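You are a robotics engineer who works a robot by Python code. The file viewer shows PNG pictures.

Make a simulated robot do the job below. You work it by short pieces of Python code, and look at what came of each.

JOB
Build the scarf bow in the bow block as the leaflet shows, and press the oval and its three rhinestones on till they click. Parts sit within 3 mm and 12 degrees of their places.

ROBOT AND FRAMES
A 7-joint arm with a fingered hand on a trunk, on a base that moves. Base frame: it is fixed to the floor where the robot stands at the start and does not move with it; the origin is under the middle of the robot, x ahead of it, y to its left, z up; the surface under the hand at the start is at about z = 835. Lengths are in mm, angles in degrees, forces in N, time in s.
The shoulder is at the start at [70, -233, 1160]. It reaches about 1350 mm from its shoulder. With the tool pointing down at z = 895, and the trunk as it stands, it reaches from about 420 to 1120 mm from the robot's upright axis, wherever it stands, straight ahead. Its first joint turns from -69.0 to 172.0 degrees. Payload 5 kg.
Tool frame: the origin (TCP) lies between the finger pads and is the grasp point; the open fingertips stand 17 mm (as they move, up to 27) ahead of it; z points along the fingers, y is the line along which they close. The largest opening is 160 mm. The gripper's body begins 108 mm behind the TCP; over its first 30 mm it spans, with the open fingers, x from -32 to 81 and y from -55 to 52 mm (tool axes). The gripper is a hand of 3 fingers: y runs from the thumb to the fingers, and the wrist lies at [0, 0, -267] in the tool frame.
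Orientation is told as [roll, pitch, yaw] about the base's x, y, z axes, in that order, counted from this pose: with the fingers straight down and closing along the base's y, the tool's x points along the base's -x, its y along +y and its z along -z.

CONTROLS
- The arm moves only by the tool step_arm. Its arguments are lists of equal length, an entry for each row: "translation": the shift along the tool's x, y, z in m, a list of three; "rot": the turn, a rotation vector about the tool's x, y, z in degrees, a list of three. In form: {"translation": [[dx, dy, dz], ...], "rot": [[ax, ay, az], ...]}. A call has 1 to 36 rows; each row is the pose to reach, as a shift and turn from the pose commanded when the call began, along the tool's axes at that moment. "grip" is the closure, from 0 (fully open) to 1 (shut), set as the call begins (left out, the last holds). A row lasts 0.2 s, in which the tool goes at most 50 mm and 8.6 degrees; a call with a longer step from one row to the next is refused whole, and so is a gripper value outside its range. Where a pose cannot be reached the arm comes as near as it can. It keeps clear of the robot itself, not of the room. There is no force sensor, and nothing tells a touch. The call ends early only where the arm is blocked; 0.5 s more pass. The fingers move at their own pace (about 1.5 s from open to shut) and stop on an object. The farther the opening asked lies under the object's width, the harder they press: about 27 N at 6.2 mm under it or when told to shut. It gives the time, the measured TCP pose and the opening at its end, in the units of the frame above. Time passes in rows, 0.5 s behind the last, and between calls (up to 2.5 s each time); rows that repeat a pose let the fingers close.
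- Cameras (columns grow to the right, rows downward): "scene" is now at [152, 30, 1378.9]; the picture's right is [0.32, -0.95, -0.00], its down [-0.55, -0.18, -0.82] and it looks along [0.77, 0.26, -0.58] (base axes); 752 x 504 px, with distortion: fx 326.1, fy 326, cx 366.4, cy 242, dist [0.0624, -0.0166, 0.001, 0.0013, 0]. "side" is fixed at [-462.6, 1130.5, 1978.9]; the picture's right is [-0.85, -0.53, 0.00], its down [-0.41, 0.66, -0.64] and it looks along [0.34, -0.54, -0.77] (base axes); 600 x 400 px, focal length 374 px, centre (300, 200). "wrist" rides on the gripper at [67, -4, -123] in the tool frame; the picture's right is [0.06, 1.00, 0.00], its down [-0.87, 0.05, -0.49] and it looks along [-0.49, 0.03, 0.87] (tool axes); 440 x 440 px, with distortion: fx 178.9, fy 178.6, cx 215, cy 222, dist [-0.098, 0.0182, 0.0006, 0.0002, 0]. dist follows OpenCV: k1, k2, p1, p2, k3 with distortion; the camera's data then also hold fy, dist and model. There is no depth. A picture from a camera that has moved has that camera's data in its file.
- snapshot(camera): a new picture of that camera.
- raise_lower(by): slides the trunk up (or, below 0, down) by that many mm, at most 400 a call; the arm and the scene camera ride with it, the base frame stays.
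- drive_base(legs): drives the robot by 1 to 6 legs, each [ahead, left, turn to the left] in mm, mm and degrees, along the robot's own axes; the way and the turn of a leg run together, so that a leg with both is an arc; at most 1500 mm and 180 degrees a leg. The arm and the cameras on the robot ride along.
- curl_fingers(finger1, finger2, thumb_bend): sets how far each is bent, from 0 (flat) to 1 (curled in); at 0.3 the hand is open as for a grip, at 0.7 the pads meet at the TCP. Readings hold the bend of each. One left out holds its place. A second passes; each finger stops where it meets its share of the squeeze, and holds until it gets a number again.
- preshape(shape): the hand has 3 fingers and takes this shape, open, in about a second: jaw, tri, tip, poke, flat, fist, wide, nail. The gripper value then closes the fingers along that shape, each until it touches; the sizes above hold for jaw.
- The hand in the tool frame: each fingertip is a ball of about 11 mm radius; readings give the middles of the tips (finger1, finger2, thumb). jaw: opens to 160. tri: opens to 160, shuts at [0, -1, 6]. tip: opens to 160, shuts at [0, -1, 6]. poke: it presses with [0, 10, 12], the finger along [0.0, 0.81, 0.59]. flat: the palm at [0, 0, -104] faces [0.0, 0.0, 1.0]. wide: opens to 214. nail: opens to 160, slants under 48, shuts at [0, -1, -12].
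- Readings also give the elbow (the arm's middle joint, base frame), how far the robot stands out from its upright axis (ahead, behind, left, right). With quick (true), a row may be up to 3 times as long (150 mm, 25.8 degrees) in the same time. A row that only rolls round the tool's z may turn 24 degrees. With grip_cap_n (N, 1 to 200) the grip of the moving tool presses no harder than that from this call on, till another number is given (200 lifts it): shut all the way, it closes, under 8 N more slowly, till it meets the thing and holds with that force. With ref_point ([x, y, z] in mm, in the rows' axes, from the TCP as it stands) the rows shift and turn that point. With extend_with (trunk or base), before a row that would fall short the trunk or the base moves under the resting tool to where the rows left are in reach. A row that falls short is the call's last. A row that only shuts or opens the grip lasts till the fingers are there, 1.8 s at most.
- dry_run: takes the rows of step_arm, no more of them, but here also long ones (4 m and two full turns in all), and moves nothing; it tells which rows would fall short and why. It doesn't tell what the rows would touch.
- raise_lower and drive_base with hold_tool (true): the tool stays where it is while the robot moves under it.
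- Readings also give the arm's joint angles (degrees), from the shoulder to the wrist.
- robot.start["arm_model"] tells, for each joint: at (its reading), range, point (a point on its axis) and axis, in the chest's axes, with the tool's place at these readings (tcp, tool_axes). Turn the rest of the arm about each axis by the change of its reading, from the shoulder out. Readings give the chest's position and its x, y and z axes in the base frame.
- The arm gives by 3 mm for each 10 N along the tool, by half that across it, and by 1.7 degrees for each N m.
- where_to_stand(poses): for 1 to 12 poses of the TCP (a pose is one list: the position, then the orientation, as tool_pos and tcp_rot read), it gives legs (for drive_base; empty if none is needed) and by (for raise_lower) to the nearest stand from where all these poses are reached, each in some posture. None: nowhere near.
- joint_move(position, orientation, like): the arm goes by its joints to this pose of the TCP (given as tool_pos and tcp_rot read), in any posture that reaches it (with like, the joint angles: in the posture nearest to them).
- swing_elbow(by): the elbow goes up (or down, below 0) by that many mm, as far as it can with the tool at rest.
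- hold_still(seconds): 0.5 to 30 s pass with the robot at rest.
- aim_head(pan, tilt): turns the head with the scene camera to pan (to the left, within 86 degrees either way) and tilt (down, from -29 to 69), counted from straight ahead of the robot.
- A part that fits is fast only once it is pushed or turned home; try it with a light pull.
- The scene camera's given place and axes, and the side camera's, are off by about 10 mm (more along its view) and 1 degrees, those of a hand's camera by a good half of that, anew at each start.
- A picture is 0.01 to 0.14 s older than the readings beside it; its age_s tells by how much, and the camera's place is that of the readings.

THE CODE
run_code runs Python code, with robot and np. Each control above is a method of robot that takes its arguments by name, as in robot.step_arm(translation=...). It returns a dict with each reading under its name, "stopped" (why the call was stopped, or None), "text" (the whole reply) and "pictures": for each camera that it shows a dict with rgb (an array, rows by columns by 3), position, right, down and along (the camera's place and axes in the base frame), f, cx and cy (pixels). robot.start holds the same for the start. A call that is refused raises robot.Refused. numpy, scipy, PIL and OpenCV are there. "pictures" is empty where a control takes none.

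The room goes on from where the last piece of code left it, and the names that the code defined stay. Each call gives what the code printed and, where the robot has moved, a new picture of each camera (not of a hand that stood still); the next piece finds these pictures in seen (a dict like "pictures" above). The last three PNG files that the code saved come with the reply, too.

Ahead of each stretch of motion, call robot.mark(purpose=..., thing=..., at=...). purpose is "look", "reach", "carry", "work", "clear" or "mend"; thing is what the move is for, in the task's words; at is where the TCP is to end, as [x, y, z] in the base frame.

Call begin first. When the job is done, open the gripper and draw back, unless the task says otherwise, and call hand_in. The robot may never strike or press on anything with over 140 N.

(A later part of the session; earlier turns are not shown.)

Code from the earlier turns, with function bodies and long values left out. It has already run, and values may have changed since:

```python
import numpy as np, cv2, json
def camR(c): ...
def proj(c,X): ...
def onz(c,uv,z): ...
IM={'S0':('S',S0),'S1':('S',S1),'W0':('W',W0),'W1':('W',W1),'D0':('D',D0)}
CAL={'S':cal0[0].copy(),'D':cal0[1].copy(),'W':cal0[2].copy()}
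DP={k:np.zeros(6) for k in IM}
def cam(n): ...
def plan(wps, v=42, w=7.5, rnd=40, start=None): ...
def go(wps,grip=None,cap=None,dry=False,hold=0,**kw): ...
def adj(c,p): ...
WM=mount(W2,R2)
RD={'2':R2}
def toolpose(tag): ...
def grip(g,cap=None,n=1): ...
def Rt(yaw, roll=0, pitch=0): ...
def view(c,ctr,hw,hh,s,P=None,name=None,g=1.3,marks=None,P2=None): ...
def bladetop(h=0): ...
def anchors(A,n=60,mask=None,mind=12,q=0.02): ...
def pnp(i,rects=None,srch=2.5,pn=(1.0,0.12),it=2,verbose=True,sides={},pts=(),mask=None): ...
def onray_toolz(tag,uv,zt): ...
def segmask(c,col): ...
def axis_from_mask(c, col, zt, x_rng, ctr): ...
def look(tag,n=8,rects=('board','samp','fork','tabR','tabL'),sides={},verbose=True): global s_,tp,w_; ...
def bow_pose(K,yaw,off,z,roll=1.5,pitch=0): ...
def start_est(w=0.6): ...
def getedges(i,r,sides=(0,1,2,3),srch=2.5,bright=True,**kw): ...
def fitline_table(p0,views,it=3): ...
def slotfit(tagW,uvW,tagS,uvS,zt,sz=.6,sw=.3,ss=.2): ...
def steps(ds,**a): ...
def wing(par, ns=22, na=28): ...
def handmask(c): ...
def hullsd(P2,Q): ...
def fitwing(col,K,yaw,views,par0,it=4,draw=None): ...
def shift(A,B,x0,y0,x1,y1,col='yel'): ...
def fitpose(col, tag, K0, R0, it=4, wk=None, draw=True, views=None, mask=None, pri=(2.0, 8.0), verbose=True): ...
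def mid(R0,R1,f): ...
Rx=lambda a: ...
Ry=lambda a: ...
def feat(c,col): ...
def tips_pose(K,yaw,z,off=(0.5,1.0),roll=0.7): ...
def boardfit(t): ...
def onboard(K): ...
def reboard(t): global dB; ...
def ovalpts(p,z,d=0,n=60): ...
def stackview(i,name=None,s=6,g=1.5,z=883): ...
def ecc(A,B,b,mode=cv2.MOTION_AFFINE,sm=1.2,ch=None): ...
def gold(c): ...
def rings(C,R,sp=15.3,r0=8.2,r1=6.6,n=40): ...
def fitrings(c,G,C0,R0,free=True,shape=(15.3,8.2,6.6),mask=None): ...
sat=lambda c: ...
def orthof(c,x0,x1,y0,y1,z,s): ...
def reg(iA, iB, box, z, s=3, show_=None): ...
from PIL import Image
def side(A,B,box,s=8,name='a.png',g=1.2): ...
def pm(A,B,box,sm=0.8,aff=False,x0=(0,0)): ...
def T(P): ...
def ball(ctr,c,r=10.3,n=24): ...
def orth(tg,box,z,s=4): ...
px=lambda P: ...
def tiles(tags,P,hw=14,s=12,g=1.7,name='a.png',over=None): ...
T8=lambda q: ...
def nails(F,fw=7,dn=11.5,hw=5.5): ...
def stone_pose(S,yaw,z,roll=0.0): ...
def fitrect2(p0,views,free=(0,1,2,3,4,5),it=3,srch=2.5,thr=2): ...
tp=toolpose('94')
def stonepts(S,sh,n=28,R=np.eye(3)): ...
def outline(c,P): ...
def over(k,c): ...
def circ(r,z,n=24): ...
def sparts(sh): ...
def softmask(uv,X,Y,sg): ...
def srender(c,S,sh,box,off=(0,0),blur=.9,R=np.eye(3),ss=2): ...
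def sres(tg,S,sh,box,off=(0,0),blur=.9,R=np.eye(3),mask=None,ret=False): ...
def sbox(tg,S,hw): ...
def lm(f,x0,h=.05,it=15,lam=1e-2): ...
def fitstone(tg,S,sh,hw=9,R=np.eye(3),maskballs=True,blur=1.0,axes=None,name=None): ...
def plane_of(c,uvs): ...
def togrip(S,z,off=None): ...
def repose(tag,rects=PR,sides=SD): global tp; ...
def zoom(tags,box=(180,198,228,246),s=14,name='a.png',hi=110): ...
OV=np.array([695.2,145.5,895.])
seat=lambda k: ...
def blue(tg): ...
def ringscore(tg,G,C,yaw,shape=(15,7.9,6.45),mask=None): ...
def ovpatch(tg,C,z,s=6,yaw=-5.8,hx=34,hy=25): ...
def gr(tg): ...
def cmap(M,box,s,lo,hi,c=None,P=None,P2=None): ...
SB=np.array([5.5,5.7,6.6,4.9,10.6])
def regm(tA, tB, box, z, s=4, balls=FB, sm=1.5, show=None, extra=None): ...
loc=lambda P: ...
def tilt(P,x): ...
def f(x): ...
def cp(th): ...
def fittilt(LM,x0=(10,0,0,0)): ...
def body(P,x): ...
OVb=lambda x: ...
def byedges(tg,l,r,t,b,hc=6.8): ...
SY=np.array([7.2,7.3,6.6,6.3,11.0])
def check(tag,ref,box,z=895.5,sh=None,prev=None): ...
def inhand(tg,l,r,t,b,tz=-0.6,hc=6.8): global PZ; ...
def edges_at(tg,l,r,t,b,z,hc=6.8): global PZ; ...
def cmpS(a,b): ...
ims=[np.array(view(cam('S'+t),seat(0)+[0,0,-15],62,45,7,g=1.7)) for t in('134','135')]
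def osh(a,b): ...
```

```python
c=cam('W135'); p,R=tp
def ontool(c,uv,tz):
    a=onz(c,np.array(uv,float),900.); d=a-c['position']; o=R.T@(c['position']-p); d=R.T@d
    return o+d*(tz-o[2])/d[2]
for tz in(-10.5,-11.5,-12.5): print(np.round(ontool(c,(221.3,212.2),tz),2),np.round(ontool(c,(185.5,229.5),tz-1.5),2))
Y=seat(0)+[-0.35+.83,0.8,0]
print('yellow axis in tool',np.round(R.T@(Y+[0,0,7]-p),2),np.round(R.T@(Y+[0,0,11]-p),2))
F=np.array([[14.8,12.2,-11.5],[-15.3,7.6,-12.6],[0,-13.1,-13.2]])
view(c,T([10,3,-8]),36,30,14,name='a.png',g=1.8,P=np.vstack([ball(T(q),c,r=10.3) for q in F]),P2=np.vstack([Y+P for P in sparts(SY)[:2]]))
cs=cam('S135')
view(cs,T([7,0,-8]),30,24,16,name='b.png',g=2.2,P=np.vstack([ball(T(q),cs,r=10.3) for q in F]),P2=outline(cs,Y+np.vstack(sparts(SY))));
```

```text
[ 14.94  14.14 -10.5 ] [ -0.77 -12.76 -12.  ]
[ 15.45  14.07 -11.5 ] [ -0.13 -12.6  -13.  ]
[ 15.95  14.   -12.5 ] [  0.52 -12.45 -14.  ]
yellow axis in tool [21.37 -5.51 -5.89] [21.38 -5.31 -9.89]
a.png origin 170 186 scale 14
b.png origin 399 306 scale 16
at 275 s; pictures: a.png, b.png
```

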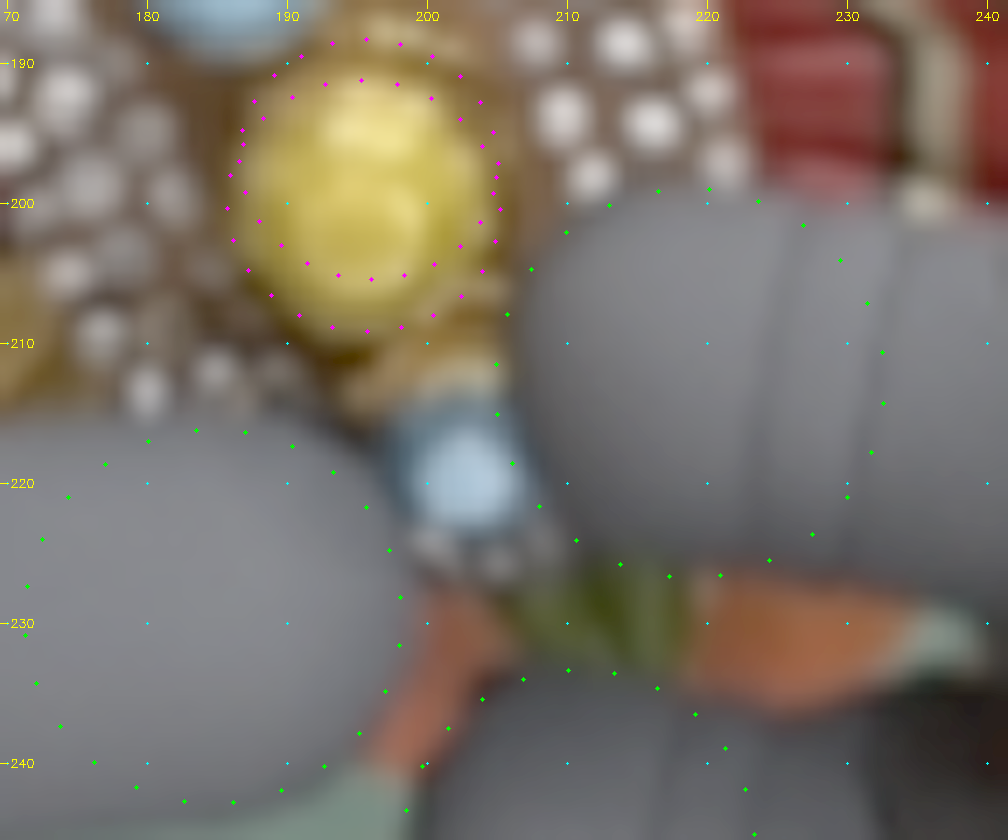

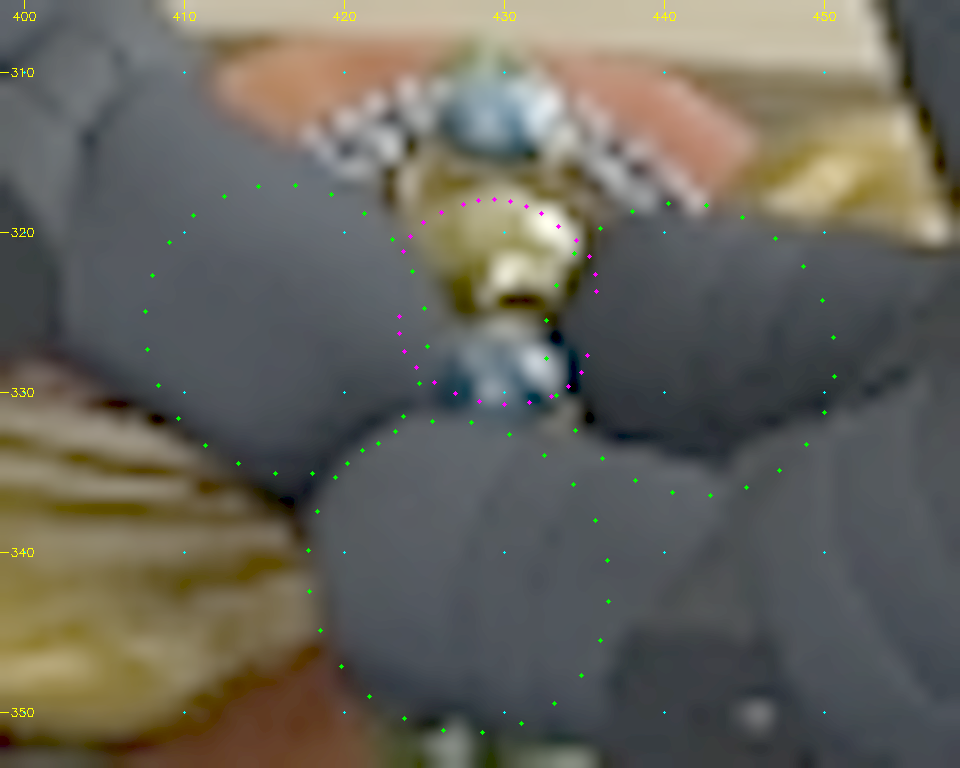

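```python
for t in ['107','108','109','110','123','124','125','126','127','128','131','132','133','134','135']:
    c0=adj(IM['W'+t][1],CAL['W']); m=adj(WM,CAL['W']); R_=camR(c0).T@camR(m); p_=c0['position']-R_@m['position']
    print(t,'raw',np.round(p_,2),'vision',np.round(toolpose(t)[0],2),'reading',RD[t]['tool_pos'],'dp',np.round(DP.get('W'+t,np.zeros(6))[:3],2))
# scale of the oval's pattern between pictures tells the height above it
for a,b,bb in(('W126','W135',(170,160,215,190)),('W134','W135',(168,160,215,200))):
    print(a,b,pm(IM[a][1],IM[b][1],bb,aff=True,x0=(0,1)) if a=='W134' else '')
```

```text
107 raw [707.74 148.58 904.02] vision [706.1  148.86 905.07] reading [706.6, 149.9, 904.2] dp [ 0.42  1.83 -0.09]
108 raw [706.09 147.94 895.33] vision [704.73 146.96 896.47] reading [706.1, 148.7, 895.1] dp [ 1.32  1.16 -0.53]
109 raw [706.62 146.65 895.37] vision [704.63 145.96 895.45] reading [704.1, 146.6, 894.4] dp [1.29 1.18 0.73]
110 raw [705.61 146.95 896.27] vision [703.51 146.54 897.06] reading [705.3, 148.2, 894.0] dp [0.75 1.92 0.23]
123 raw [692.05 147.68 903.85] vision [690.68 145.78 904.75] reading [691.0, 146.7, 902.5] dp [ 2.27  0.62 -0.52]
124 raw [690.37 152.35 899.9 ] vision [690.16 150.12 899.65] reading [690.4, 152.3, 897.4] dp [ 1.63 -0.71 -0.11]
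125 raw [689.56 152.07 897.29] vision [688.69 150.02 897.48] reading [689.0, 151.3, 896.2] dp [ 1.98 -0.01 -0.15]
126 raw [689.25 150.79 894.07] vision [689.03 148.58 894.59] reading [689.7, 151.3, 893.6] dp [ 2.23 -0.45 -0.77]
127 raw [689.21 150.87 894.14] vision [688.74 148.78 895.33] reading [689.6, 151.3, 893.6] dp [ 1.95  0.2  -1.21]
128 raw [688.87 149.69 919.78] vision [687.69 148.51 920.67] reading [689.1, 149.7, 918.8] dp [ 1.57  1.   -0.46]
131 raw [908.66 411.58 843.61] vision [907.82 411.1  843.32] reading [908.8, 412.7, 840.4] dp [0.43 0.58 0.57]
132 raw [908.67 411.6  843.51] vision [907.69 411.03 843.23] reading [908.7, 412.7, 840.3] dp [0.56 0.64 0.6 ]
133 raw [908.27 410.78 848.04] vision [907.4  410.24 849.19] reading [908.8, 411.4, 847.4] dp [ 0.59  1.22 -0.69]
134 raw [675.32 151.95 904.94] vision [674.21 150.52 905.16] reading [675.8, 151.7, 902.7] dp [1.46 0.5  0.05]
135 raw [675.48 154.37 895.59] vision [674.4  152.41 896.36] reading [674.7, 154.4, 893.7] dp [ 2.13  0.46 -0.54]
W126 W135 
W134 W135 (array([8.070e-01, 1.586e+00, 5.900e-02, 1.000e-03, 1.300e-02, 6.000e-02]), 0.0997)
at 275 s; pictures: none, as the robot has not moved
```

```python
r=steps([[-0.7,-0.75,-0.4]])
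e=check('136','W134',(690,728,122,168),sh=SB)
print(osh('118','136'))
for nm,bx_,z in(('oval',(703,730,124,166),895.5),('orange far',(735,765,120,165),880)):
    print(nm,regm('W134','W136',bx_,z))
def raw(t):
    c0=adj(IM['W'+t][1],CAL['W']); m=adj(WM,CAL['W']); R_=camR(c0).T@camR(m); return c0['position']-R_@m['position']
print(raw('135'),raw('136'))
```

```text
{'stopped': None, 'time_s': 275.1, 'tool_pos': [674.7, 152.8, 893.7], 'tcp_rot': [2.8, -0.1, 148.8], 'opening': 1.4, 'shape': 'nail', 'bend': [0.73, 0.75, 0.61], 'fingertips': [[15.3, 11.8, -11.3], [-15.3, 7.6, -12.6], [-0.6, -13.1, -13.2]], 'joint angles': [150.7, 25.7, -113.6, 136.6, -54.5, 42.8, -37.1], 'robot x, y, heading': [232.1, 204.1, 0.1], 'chest position': [236.8, 203.0, 958.9]}
mount [  66.7    -2.6  -123.19] rot [-0.15  0.05  0.07] scene [ 391.3  208.7 1191.9] [ 0.8805  0.0483 -0.4716]
W136 dp [ 0.73  1.2  -0.25  0.02  0.01  0.08] cost 12.3 edges [('board', 0, 46), ('samp', 0, 14), ('samp', 1, 17), ('samp', 2, 11), ('samp', 3, 12), ('tabR', 1, 17), ('tabR', 2, 4), ('tabL', 0, 4)] pts 0
tool [673.24 150.99 895.31] [2.7600e+00 7.0000e-02 1.4878e+02] minus reading [-1.5 -1.8  1.6]
reg [-0.1 -0.4  0. ] 0.1185 stone-seat [-0.18 -0.01  0.91]
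a.png origin 164 174 scale 13
c.png origin 400 297 scale 14
(array([433, 375]), array([-1.17,  0.38]), 0.1155, array([479, 365]), array([-0.14, -0.08]))
oval (array([-0.06468413, -0.45907322,  0.        ]), 0.0954)
orange far (array([-0.43844395, -0.69710536,  0.        ]), 0.0349)
[675.48212122 154.37273134 895.59412085] [674.35372184 151.23033187 894.49082252]
at 275 s; pictures: scene, wrist, side, a.png, c.png
```

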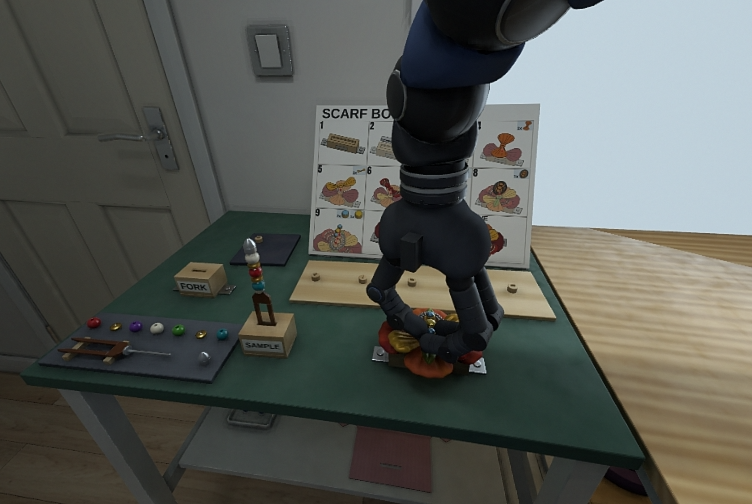

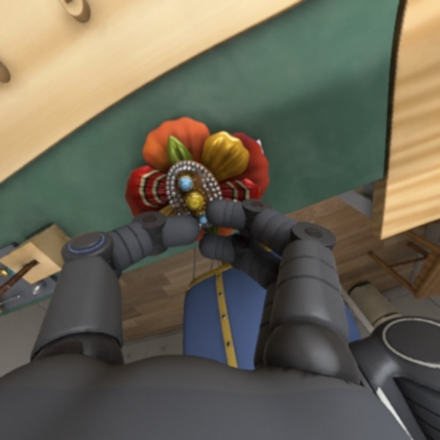

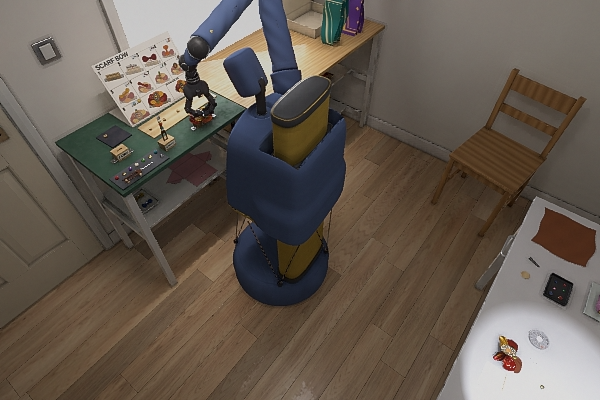

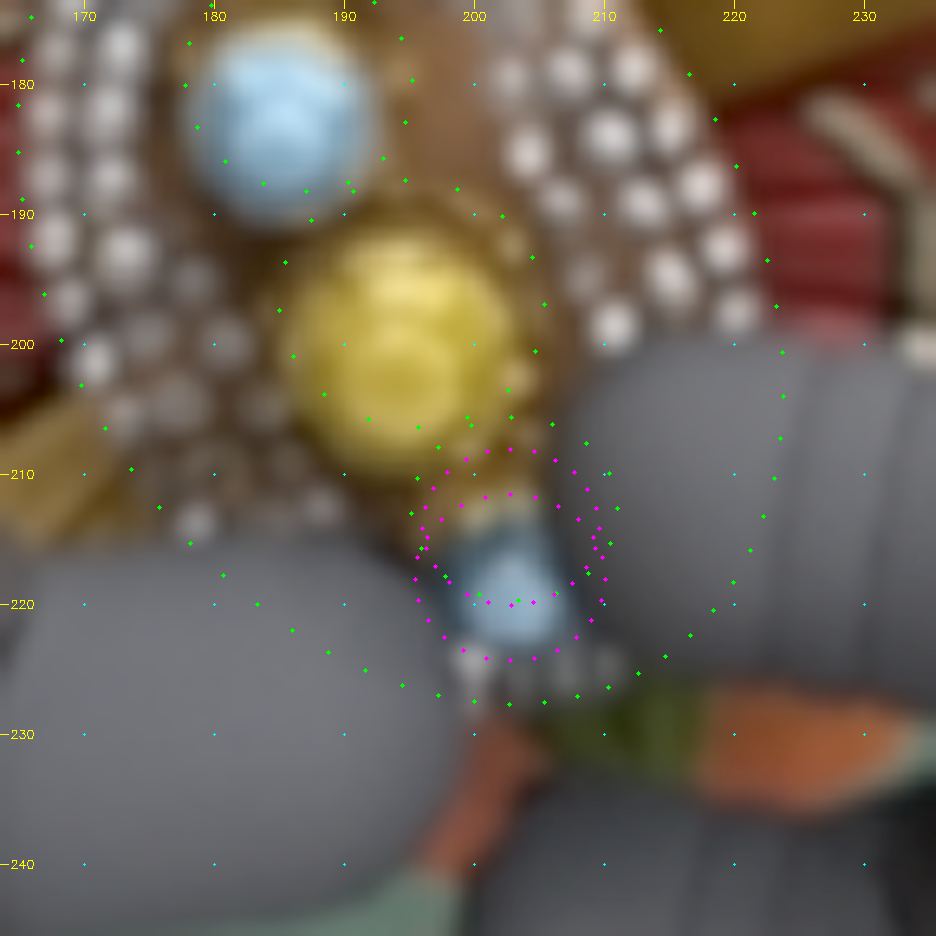

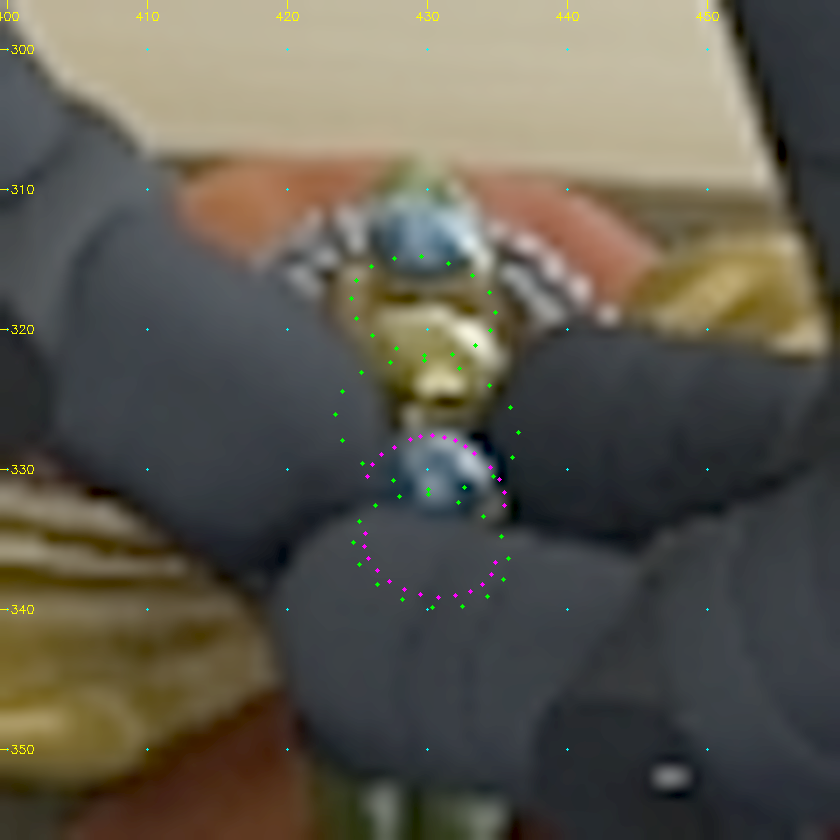

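```python
robot.mark(purpose='clear',thing='blue rhinestone',at=[674.7,152.8,915.0])
r=grip(0.935)
e=check('137','W134',(690,728,122,168),sh=SB)
print(osh('118','137'))
zoom(['W136','W137'],box=(176,170,222,234),s=13,name='b.png',hi=150)
```

```text
{'stopped': None, 'time_s': 276.1, 'tool_pos': [674.7, 152.8, 893.7], 'tcp_rot': [3.0, -0.1, 148.9], 'opening': 8.8, 'shape': 'nail', 'bend': [0.72, 0.73, 0.58], 'fingertips': [[15.0, 17.2, -10.9], [-14.9, 15.1, -13.1], [0.3, -17.9, -13.3]], 'joint angles': [150.7, 25.7, -113.6, 136.6, -54.5, 42.8, -37.1], 'robot x, y, heading': [232.1, 204.1, 0.1], 'chest position': [236.8, 203.1, 958.9]}
mount [  66.72   -2.05 -123.19] rot [-0.16  0.26  0.07] scene [ 391.4  208.7 1191.9] [ 0.8805  0.0482 -0.4716]
W137 dp [ 0.72  1.32 -0.26  0.04  0.01  0.1 ] cost 18.2 edges [('board', 0, 46), ('samp', 0, 12), ('samp', 1, 16), ('samp', 2, 13), ('samp', 3, 14), ('tabR', 1, 17), ('tabR', 2, 4), ('tabL', 0, 4)] pts 0
tool [673.18 151.02 895.36] [2.7800e+00 9.0000e-02 1.4876e+02] minus reading [-1.5 -1.8  1.7]
reg [-0.22 -0.41  0.  ] 0.1218 stone-seat [-0.12  0.02  0.96]
a.png origin 164 174 scale 13
c.png origin 400 297 scale 14
(array([433, 375]), array([-1.31,  0.54]), 0.1153, array([479, 365]), array([-0.13, -0.07]))
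at 276 s; pictures: scene, wrist, side, a.png, c.png, b.png
```

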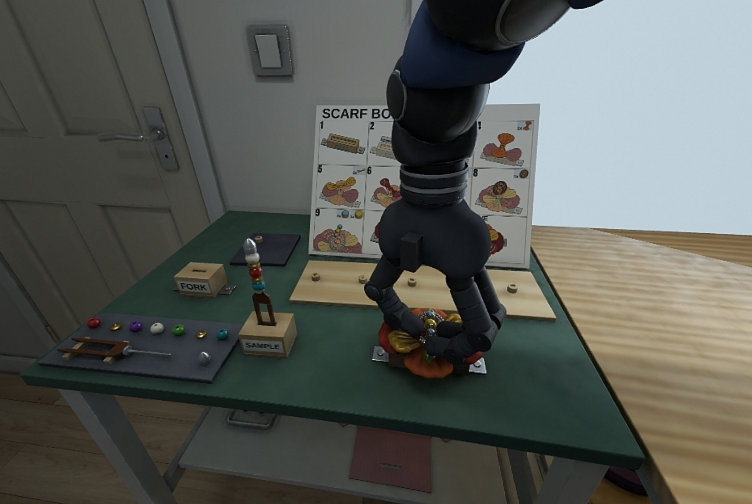

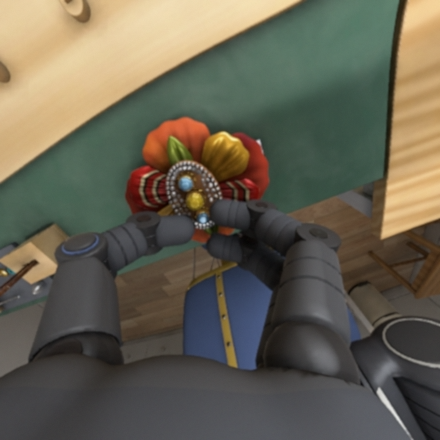

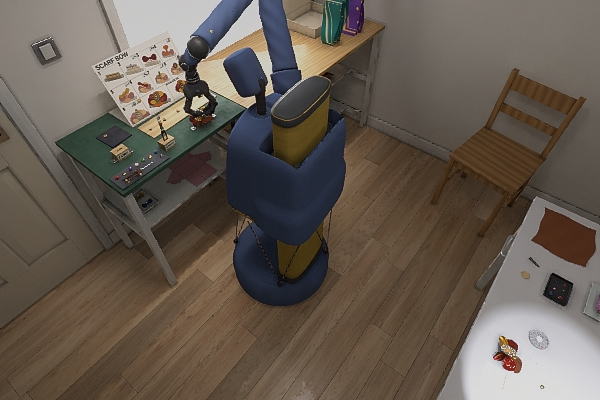

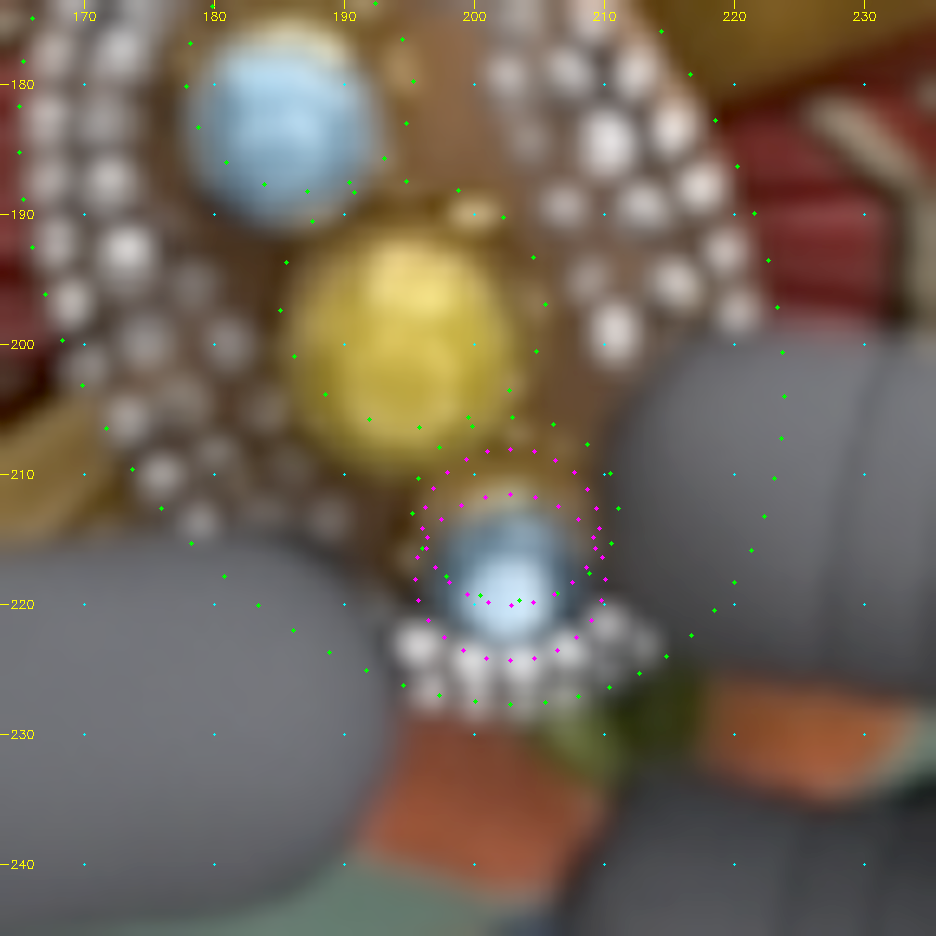

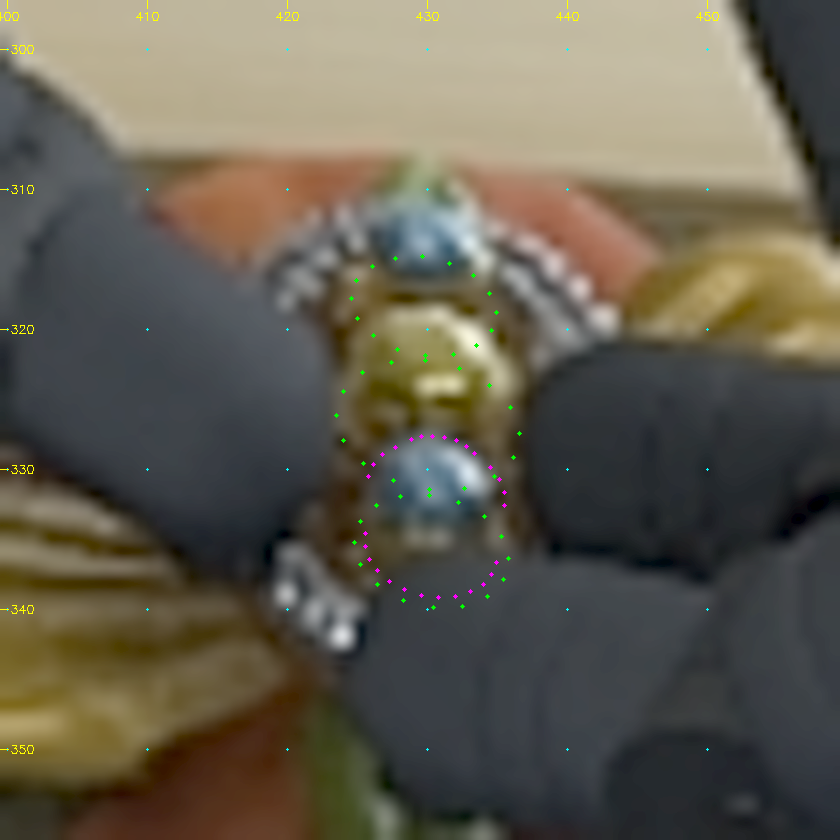

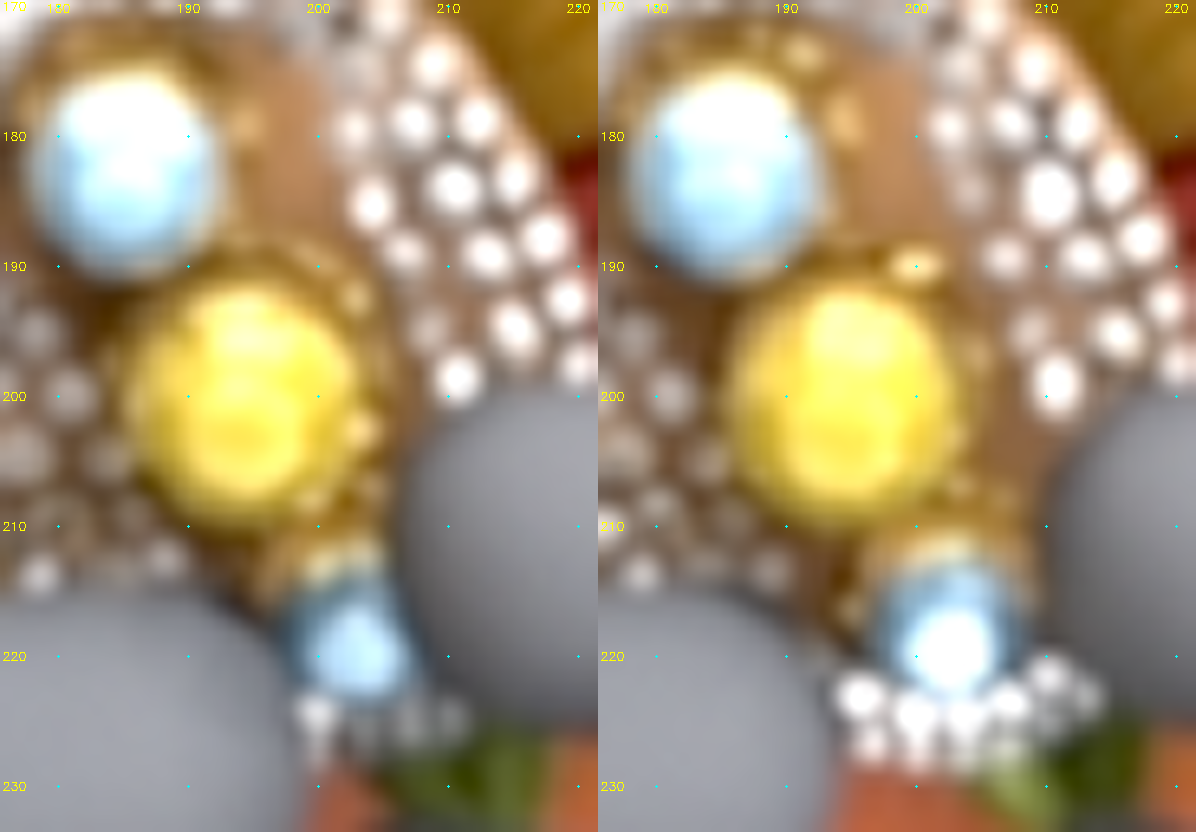

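```python
for t in sorted([k for k in RD if k.isdigit()],key=int):
    if int(t)<101:
        r_=RD[t]; print(t,r_['time_s'],r_['tool_pos'],r_['tcp_rot'],r_['opening'],r_.get('shape'),r_['fingertips'])
```

```text
33 88.8 [854.7, 327.1, 862.0] [1.4, 0.0, -4.1] 15.3 tip [[14.4, 16.4, 6.3], [-14.9, 16.0, 5.7], [0.4, -20.8, 5.1]]
34 89.8 [854.5, 325.7, 866.4] [1.5, 0.0, -4.0] 13.8 tip [[14.4, 16.4, 6.3], [-14.9, 16.0, 5.7], [-0.1, -18.8, 5.7]]
35 90.8 [854.6, 325.7, 866.3] [1.5, 0.0, -4.0] 13.8 tip [[14.4, 16.4, 6.3], [-14.9, 16.0, 5.7], [-0.1, -18.8, 5.7]]
36 94.5 [695.3, 147.4, 900.7] [-3.9, 0.3, -61.0] 11.3 tip [[15.0, 14.0, 5.2], [-15.2, 11.1, 4.4], [0.0, -14.7, 2.2]]
37 95.8 [697.7, 146.3, 912.3] [-3.8, 0.2, -61.0] 0.2 tip [[14.7, 7.8, 6.2], [-14.9, 7.3, 6.4], [0.4, -9.9, 4.4]]
38 98.1 [686.3, 7.8, 866.3] [-13.8, -0.1, -32.8] 0.2 tip [[14.7, 7.8, 6.2], [-14.9, 7.3, 6.4], [0.4, -9.9, 4.4]]
39 100.9 [687.4, 8.2, 867.9] [-13.7, -0.2, -32.8] 35.9 tip [[15.1, 28.1, 6.3], [-14.7, 28.0, 6.5], [0.5, -28.7, 4.4]]
40 104.5 [684.8, 5.0, 858.8] [0.7, 0.0, 56.8] 116.4 tip [[14.8, 69.5, 5.3], [-14.8, 70.2, 7.2], [0.1, -71.9, 4.9]]
41 106.5 [683.8, 5.7, 853.6] [0.6, 0.1, 56.6] 101.0 tip [[14.4, 59.4, 6.4], [-14.9, 60.2, 6.9], [-0.2, -66.0, 4.8]]
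42 107.6 [684.4, 4.3, 862.7] [0.6, 0.1, 56.6] 99.3 tip [[14.8, 58.4, 6.1], [-15.1, 59.8, 5.4], [0.1, -64.1, 5.1]]
43 110.0 [694.9, 145.2, 910.9] [0.5, 0.0, 29.1] 99.3 tip [[15.2, 59.1, 7.1], [-15.1, 59.8, 5.4], [0.1, -64.1, 5.1]]
44 111.0 [694.8, 146.6, 906.9] [0.5, -0.1, 29.1] 99.3 tip [[15.2, 59.1, 7.1], [-15.1, 59.8, 5.4], [0.1, -64.1, 5.1]]
45 112.1 [692.8, 145.6, 901.3] [0.5, -0.1, 29.1] 99.3 tip [[15.2, 59.1, 7.1], [-15.1, 59.8, 5.4], [0.1, -64.1, 5.1]]
46 114.2 [695.1, 147.7, 895.3] [0.5, -0.1, 29.1] 117.8 tip [[15.1, 68.2, 6.5], [-14.2, 69.0, 6.9], [-0.1, -71.5, 4.7]]
47 116.9 [838.2, 81.3, 870.4] [1.1, -0.1, 85.5] 118.7 tip [[15.1, 68.2, 6.5], [-14.2, 69.0, 6.9], [-0.1, -71.2, 5.1]]
48 117.9 [837.0, 85.9, 866.3] [0.5, 0.2, 85.9] 118.7 tip [[15.1, 68.2, 6.5], [-14.2, 69.0, 6.9], [-0.1, -71.2, 5.1]]
49 119.4 [837.0, 86.0, 866.4] [0.5, 0.2, 86.0] 100.5 tip [[15.0, 59.4, 6.1], [-15.5, 60.3, 5.8], [0.3, -64.0, 4.7]]
50 120.5 [838.5, 83.5, 874.3] [0.5, 0.2, 86.0] 99.3 tip [[15.0, 59.4, 6.1], [-15.8, 59.0, 6.5], [0.1, -62.7, 5.0]]
51 123.4 [692.0, 149.5, 907.9] [0.5, 0.2, 138.7] 99.3 tip [[15.0, 59.4, 6.1], [-15.8, 59.0, 6.5], [0.1, -62.7, 5.0]]
52 124.6 [696.4, 146.2, 901.9] [0.5, 0.1, 138.6] 99.2 tip [[15.0, 59.4, 6.1], [-15.8, 59.0, 6.5], [0.1, -62.7, 5.0]]
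53 125.9 [695.2, 149.0, 895.1] [0.5, 0.1, 138.6] 99.2 tip [[15.0, 59.4, 6.1], [-15.8, 59.0, 6.5], [0.1, -62.7, 5.0]]
54 127.8 [695.2, 148.0, 893.7] [0.5, 0.1, 138.6] 109.2 tip [[14.6, 65.9, 5.3], [-15.0, 65.4, 6.1], [-0.3, -67.5, 4.5]]
55 130.7 [848.6, 159.2, 863.3] [0.8, -0.4, 86.9] 109.3 tip [[14.6, 65.9, 5.3], [-15.0, 65.4, 6.1], [-0.3, -67.5, 4.5]]
56 131.3 [848.5, 157.0, 857.7] [0.9, -0.3, 86.9] 109.3 tip [[14.6, 65.9, 5.3], [-15.0, 65.4, 6.1], [-0.3, -67.5, 4.5]]
57 132.2 [848.3, 156.8, 857.8] [0.9, -0.3, 86.8] 100.2 tip [[14.6, 61.6, 5.3], [-15.2, 61.3, 6.0], [0.7, -62.6, 4.9]]
58 132.9 [847.7, 156.3, 858.0] [0.8, -0.3, 86.8] 98.7 tip [[15.3, 60.2, 6.5], [-15.1, 60.1, 6.3], [-0.8, -61.9, 5.2]]
59 134.0 [847.9, 156.1, 861.9] [0.8, -0.3, 86.9] 90.3 tip [[14.0, 55.1, 6.0], [-15.0, 55.6, 6.1], [-0.2, -58.1, 4.9]]
60 134.7 [851.9, 157.7, 860.9] [0.9, -0.3, 86.9] 88.3 tip [[14.0, 55.1, 6.0], [-15.0, 55.6, 6.1], [0.2, -55.6, 4.9]]
61 135.4 [852.3, 157.3, 860.4] [1.2, -0.3, 86.8] 88.2 tip [[16.0, 55.7, 6.6], [-15.0, 55.6, 6.1], [0.2, -55.6, 4.9]]
62 136.5 [851.0, 156.4, 861.5] [1.0, -0.3, 86.8] 77.8 tip [[15.3, 46.3, 6.2], [-14.1, 45.9, 6.8], [0.1, -54.0, 4.6]]
63 137.6 [853.2, 156.4, 866.2] [0.8, -0.3, 87.0] 74.4 tip [[15.2, 40.0, 6.3], [-14.8, 39.5, 6.9], [0.8, -58.0, 5.5]]
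64 137.6 [853.2, 156.4, 866.2] [0.8, -0.3, 87.0] 74.4 tip [[15.2, 40.0, 6.3], [-14.8, 39.5, 6.9], [0.8, -58.0, 5.5]]
65 139.1 [830.7, 154.4, 913.5] [0.8, -0.3, 87.0] 66.3 tip [[15.4, 32.0, 6.6], [-15.2, 30.0, 7.7], [0.4, -63.8, 3.6]]
66 141.6 [684.6, 151.1, 904.9] [3.4, -0.1, 83.7] 67.4 tip [[15.4, 32.0, 6.6], [-15.2, 30.0, 7.7], [0.1, -65.2, 5.6]]
67 142.6 [688.1, 150.1, 900.8] [3.4, -0.1, 83.7] 67.4 tip [[15.4, 32.0, 6.6], [-15.2, 30.0, 7.7], [0.1, -65.2, 5.6]]
68 143.5 [689.1, 148.6, 898.6] [3.4, -0.2, 83.7] 67.4 tip [[15.4, 32.0, 6.6], [-15.2, 30.0, 7.7], [0.1, -65.2, 5.6]]
69 145.2 [688.4, 149.5, 896.2] [3.4, -0.1, 83.7] 92.5 fingers [[14.8, 37.1, 7.0], [-14.3, 34.1, 7.4], [0.1, -69.2, 4.2]]
70 145.2 [688.4, 149.5, 896.2] [3.4, -0.1, 83.7] 92.5 fingers [[14.8, 37.1, 7.0], [-14.3, 34.1, 7.4], [0.1, -69.2, 4.2]]
71 146.5 [688.4, 149.5, 896.2] [3.4, -0.2, 83.7] 99.6 fingers [[15.0, 44.8, 8.0], [-15.4, 31.3, 5.6], [-0.3, -68.8, 5.1]]
72 147.9 [698.3, 159.9, 926.7] [1.6, -0.2, 84.5] 102.5 fingers [[14.7, 45.6, 7.5], [-15.4, 31.3, 5.6], [0.2, -71.0, 5.3]]
73 151.7 [997.5, 472.6, 882.6] [1.1, 0.1, 87.8] 72.6 tip [[15.5, 47.2, 5.9], [-16.1, 47.2, 6.3], [-0.2, -47.8, 5.1]]
74 153.0 [998.4, 474.4, 864.5] [0.3, -0.1, 88.3] 72.6 tip [[15.5, 47.2, 5.9], [-16.1, 47.2, 6.3], [-0.2, -47.8, 5.1]]
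75 154.5 [998.5, 474.5, 864.5] [0.3, -0.1, 88.3] 49.2 tip [[14.9, 37.0, 6.1], [-15.3, 34.5, 6.9], [0.0, -36.1, 4.6]]
76 155.7 [998.7, 473.2, 880.7] [0.3, -0.1, 88.3] 49.2 tip [[14.9, 37.0, 6.1], [-15.3, 34.5, 6.9], [0.0, -36.1, 4.6]]
77 159.7 [697.7, 145.8, 910.6] [0.0, 0.4, 85.6] 49.1 tip [[14.9, 37.0, 6.1], [-15.3, 34.5, 6.9], [0.0, -36.1, 4.6]]
78 160.8 [698.4, 148.8, 904.5] [0.0, 0.4, 85.6] 49.1 tip [[14.9, 37.0, 6.1], [-15.3, 34.5, 6.9], [0.0, -36.1, 4.6]]
79 161.8 [699.0, 149.1, 900.6] [0.0, 0.4, 85.6] 49.8 tip [[14.9, 37.0, 6.1], [-14.5, 34.8, 5.5], [0.0, -36.1, 4.6]]
80 164.4 [698.7, 149.6, 900.5] [0.0, 0.4, 85.6] 57.8 tip [[15.6, 38.7, 7.3], [-15.0, 40.4, 5.8], [-0.2, -40.6, 5.0]]
81 166.0 [696.3, 146.0, 922.7] [0.0, 0.4, 85.7] 57.7 tip [[15.6, 38.7, 7.3], [-14.9, 39.0, 6.0], [-0.2, -40.6, 5.0]]
82 167.5 [704.4, 149.0, 917.2] [2.0, -0.2, 84.1] 23.5 tip [[15.4, 24.7, 6.8], [-14.6, 20.5, 6.7], [-0.6, -22.4, 4.7]]
83 167.5 [704.4, 149.0, 917.2] [2.0, -0.2, 84.1] 23.5 tip [[15.4, 24.7, 6.8], [-14.6, 20.5, 6.7], [-0.6, -22.4, 4.7]]
84 170.0 [706.6, 146.2, 909.1] [2.1, -0.3, 84.1] 0.1 tip [[15.4, 5.2, 3.3], [-14.7, 3.9, 5.0], [0.0, -4.4, 2.1]]
85 171.6 [696.7, 146.6, 918.5] [2.3, -0.3, 84.2] 0.1 tip [[15.6, 5.0, 4.6], [-15.4, 3.2, 5.8], [0.0, -4.4, 2.1]]
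86 182.6 [704.3, 146.5, 916.0] [2.5, -0.2, 84.2] 7.1 tip [[15.1, 14.1, 5.5], [-15.3, 14.6, 5.7], [-0.6, -15.7, 4.9]]
87 184.3 [703.1, 147.7, 910.2] [2.2, -0.3, 84.1] 9.0 tip [[15.2, 13.2, 4.5], [-14.8, 12.6, 6.0], [-0.5, -16.6, 4.9]]
88 185.6 [701.2, 147.7, 909.2] [1.6, -0.2, 83.9] 10.0 tip [[15.1, 13.1, 5.5], [-15.3, 14.2, 5.9], [-0.5, -16.6, 4.9]]
89 188.1 [699.3, 146.7, 923.1] [2.5, -0.2, 84.2] 69.7 tip [[15.0, 44.5, 6.4], [-14.5, 46.4, 7.6], [0.1, -46.5, 4.8]]
90 189.6 [698.5, 155.5, 909.6] [1.2, 0.0, 94.1] 66.8 tip [[15.5, 43.6, 5.8], [-15.6, 42.4, 5.0], [0.5, -45.8, 5.3]]
91 191.8 [695.5, 153.1, 898.7] [1.2, 0.0, 94.1] 47.8 tip [[15.4, 35.5, 5.9], [-15.9, 30.8, 6.2], [-0.4, -35.6, 5.6]]
92 193.2 [694.3, 153.4, 903.0] [1.1, 0.0, 94.1] 46.5 tip [[15.4, 35.5, 5.9], [-15.9, 30.8, 6.2], [0.4, -34.7, 5.1]]
93 198.4 [697.4, 156.9, 928.2] [1.2, 0.0, 94.1] 158.9 nail [[15.5, 87.7, 7.0], [-14.6, 89.2, 6.4], [-0.3, -89.9, 6.4]]
94 202.1 [918.3, 451.0, 866.6] [-0.1, 0.1, 109.9] 13.1 nail [[15.0, 17.4, -12.6], [-15.6, 17.1, -10.7], [-0.2, -19.0, -13.2]]
95 203.7 [919.4, 413.8, 856.7] [0.2, 0.0, 125.0] 8.5 nail [[15.3, 14.8, -11.2], [-14.8, 13.0, -12.4], [0.8, -16.3, -13.9]]
96 204.7 [920.2, 411.7, 845.0] [0.2, 0.1, 125.0] 8.5 nail [[15.3, 14.8, -11.2], [-14.8, 13.0, -12.4], [0.8, -16.3, -13.9]]
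97 206.0 [918.0, 412.6, 844.7] [0.2, 0.1, 125.0] 0.1 nail [[15.1, 8.8, -11.8], [-14.4, 7.3, -11.6], [0.2, -11.1, -13.9]]
98 206.0 [918.0, 412.6, 844.7] [0.2, 0.1, 125.0] 0.1 nail [[15.1, 8.8, -11.8], [-14.4, 7.3, -11.6], [0.2, -11.1, -13.9]]
99 206.8 [919.1, 413.4, 847.8] [0.2, 0.0, 125.0] 0.1 nail [[15.0, 7.9, -12.1], [-15.6, 6.8, -12.2], [0.2, -8.6, -14.7]]
100 207.8 [919.1, 413.4, 847.8] [0.2, 0.1, 125.0] 12.9 nail [[14.2, 18.4, -10.7], [-15.0, 17.5, -11.8], [-0.7, -18.8, -12.2]]
at 276 s; pictures: none, as the robot has not moved
```

```python
def tipviews(tags,pre,hw,s,g):
    rows=[]
    for t in tags:
        p,R=toolpose(t); c=cam(pre+t); row=[]
        for q in RD[t]['fingertips']:
            u=np.round(proj(c,p+R@np.array(q,float))).astype(int); f=IM[pre+t][1]['f32']
            f=np.pad(f,((60,60),(60,60),(0,0)),mode='edge')[u[1]+60-hw:u[1]+60+hw,u[0]+60-hw:u[0]+60+hw]
            row.append(cv2.resize((np.clip((f-5)/g,0,1)**(1/1.4)*255).astype(np.uint8),None,fx=s,fy=s,interpolation=cv2.INTER_CUBIC))
        rows.append(np.vstack(row))
    return np.hstack(rows)
Image.fromarray(tipviews(['93','89','47','94','101'],'W',24,7,150)).save('a.png')
Image.fromarray(tipviews(['93','89','54','111','128'],'S',17,10,150)).save('b.png')
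```

```text
at 276 s; pictures: a.png, b.png
```

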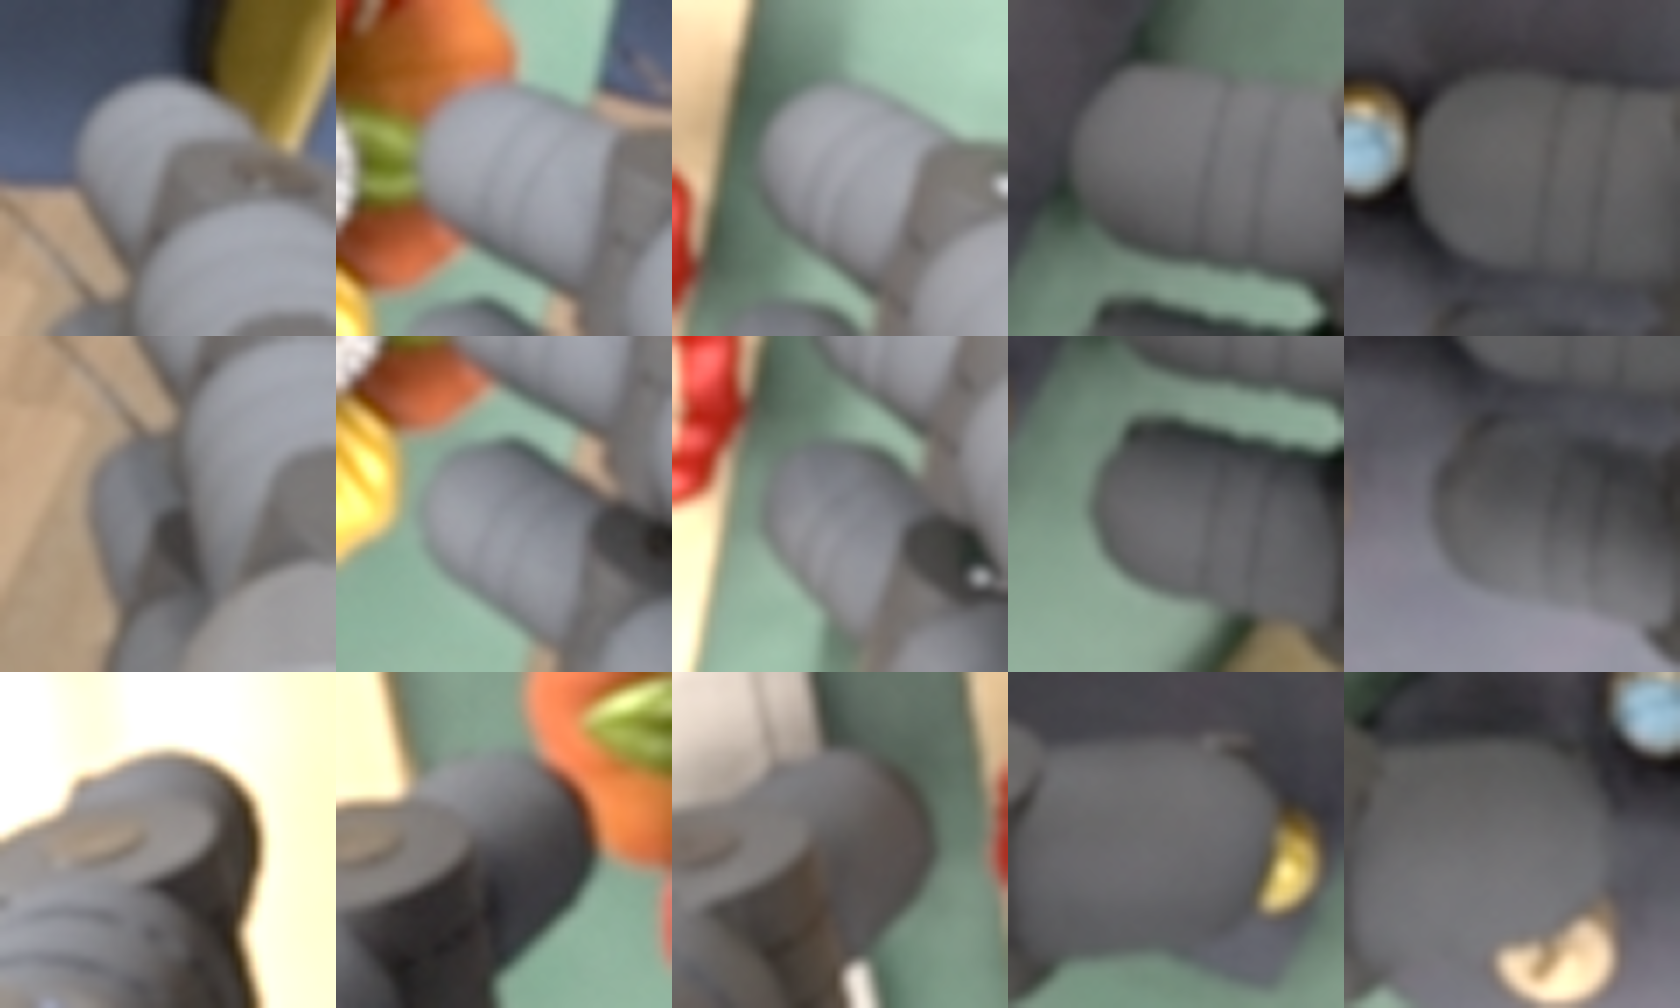

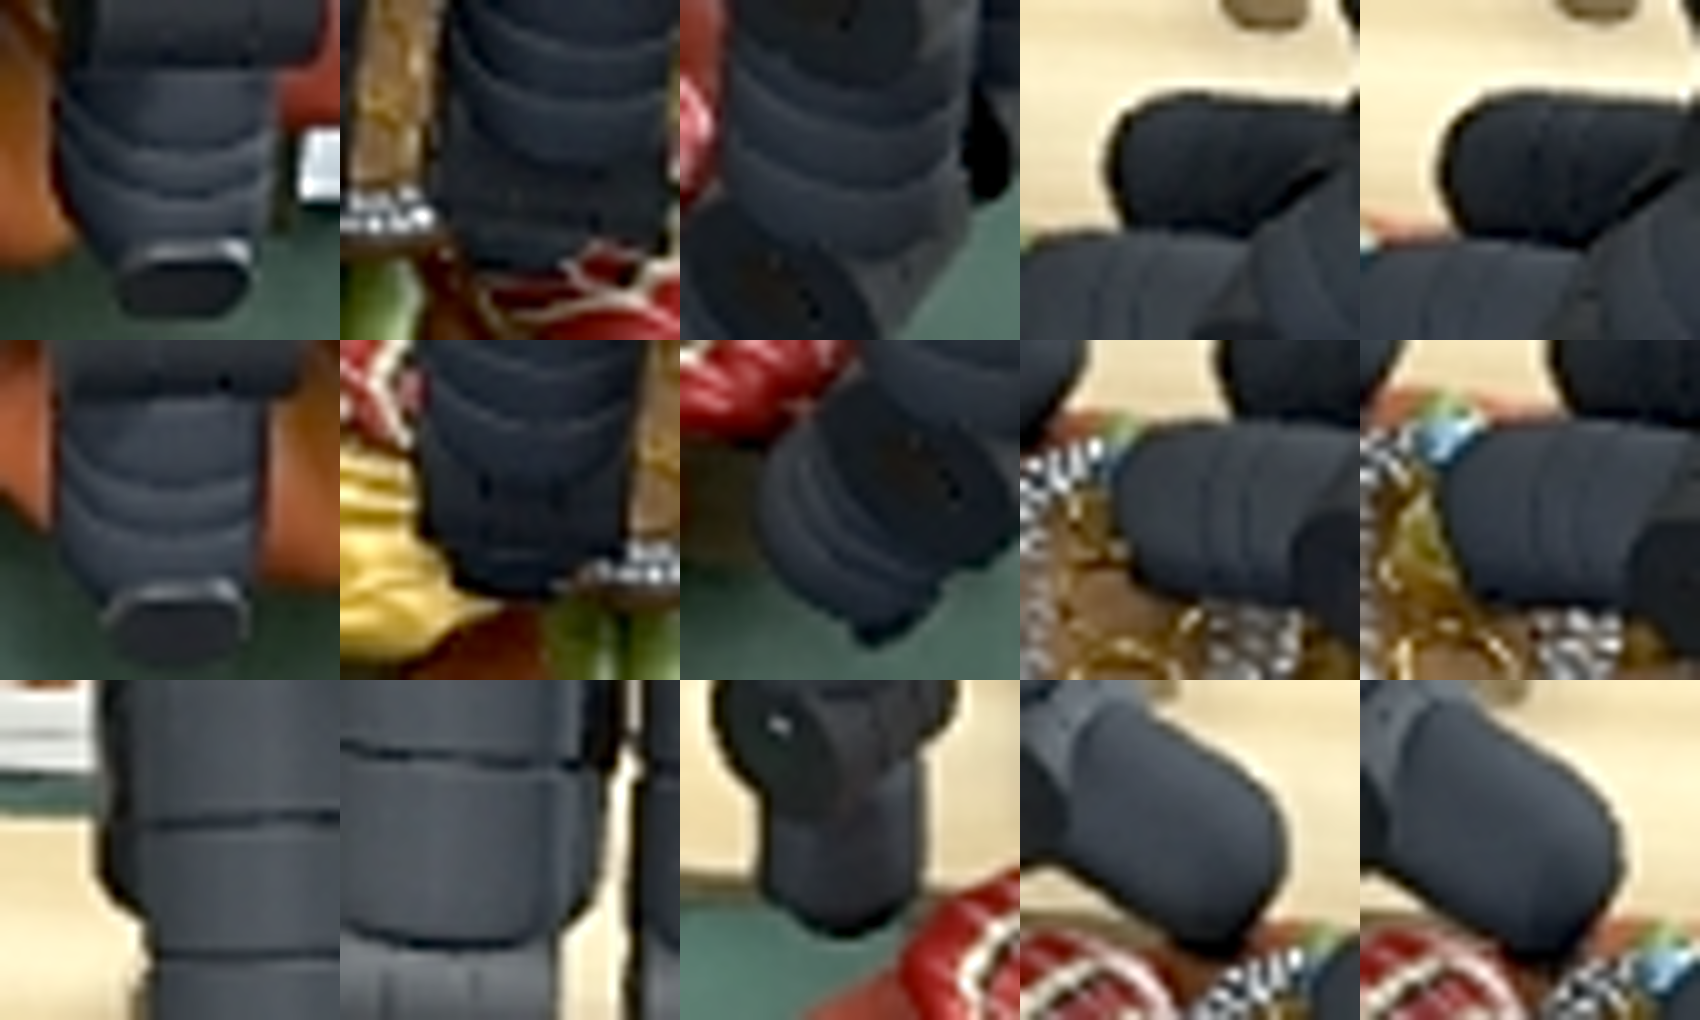

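```python
OC=OV+[-0.45,0.4,0]
Rp=Rt(174.2,-3.0,0)
pg=OC-Rp@np.array([0,13.3,-0.9]); pg[2]=909.8; print(pg)
wps=[(tp[0]+[0,0,19],tp[1]),(pg+[-2,-1,7],Rp),(pg,Rp)]
go(wps,start=tp,v=12,w=7,rnd=6,dry=True)
tr,ro=plan(wps,start=tp,v=12,w=7,rnd=6)
for a,b in zip(tr,ro): print(np.round(tp[0]+tp[1]@np.array(a)*1000,1),np.round(b,1))
```

```text
[696.09696677 159.16064078 909.8       ]
9 rows: every row is in reach
fingertips at the last pose, as now bent (base frame): [[710.0, 143.0, 919.0], [680.0, 147.0, 920.0], [698.0, 177.0, 923.0]]
[673.2 151.  897.6] [ 0.  0. -0.]
[673.2 151.  904.1] [ 0.  0. -0.]
[673.9 151.3 913. ] [ 0.2 -0.  -0.9]
[678.4 152.8 915. ] [ 1.4 -0.  -6.3]
[683.5 154.5 915.6] [  2.8  -0.1 -12.5]
[688.6 156.3 916.2] [  4.2  -0.1 -18.8]
[693.3 157.9 915.8] [  5.4  -0.1 -24.2]
[695.5 158.9 911.8] [  5.7  -0.1 -25.4]
[696.1 159.2 909.8] [  5.7  -0.1 -25.5]
at 276 s; pictures: scene, wrist, side
```

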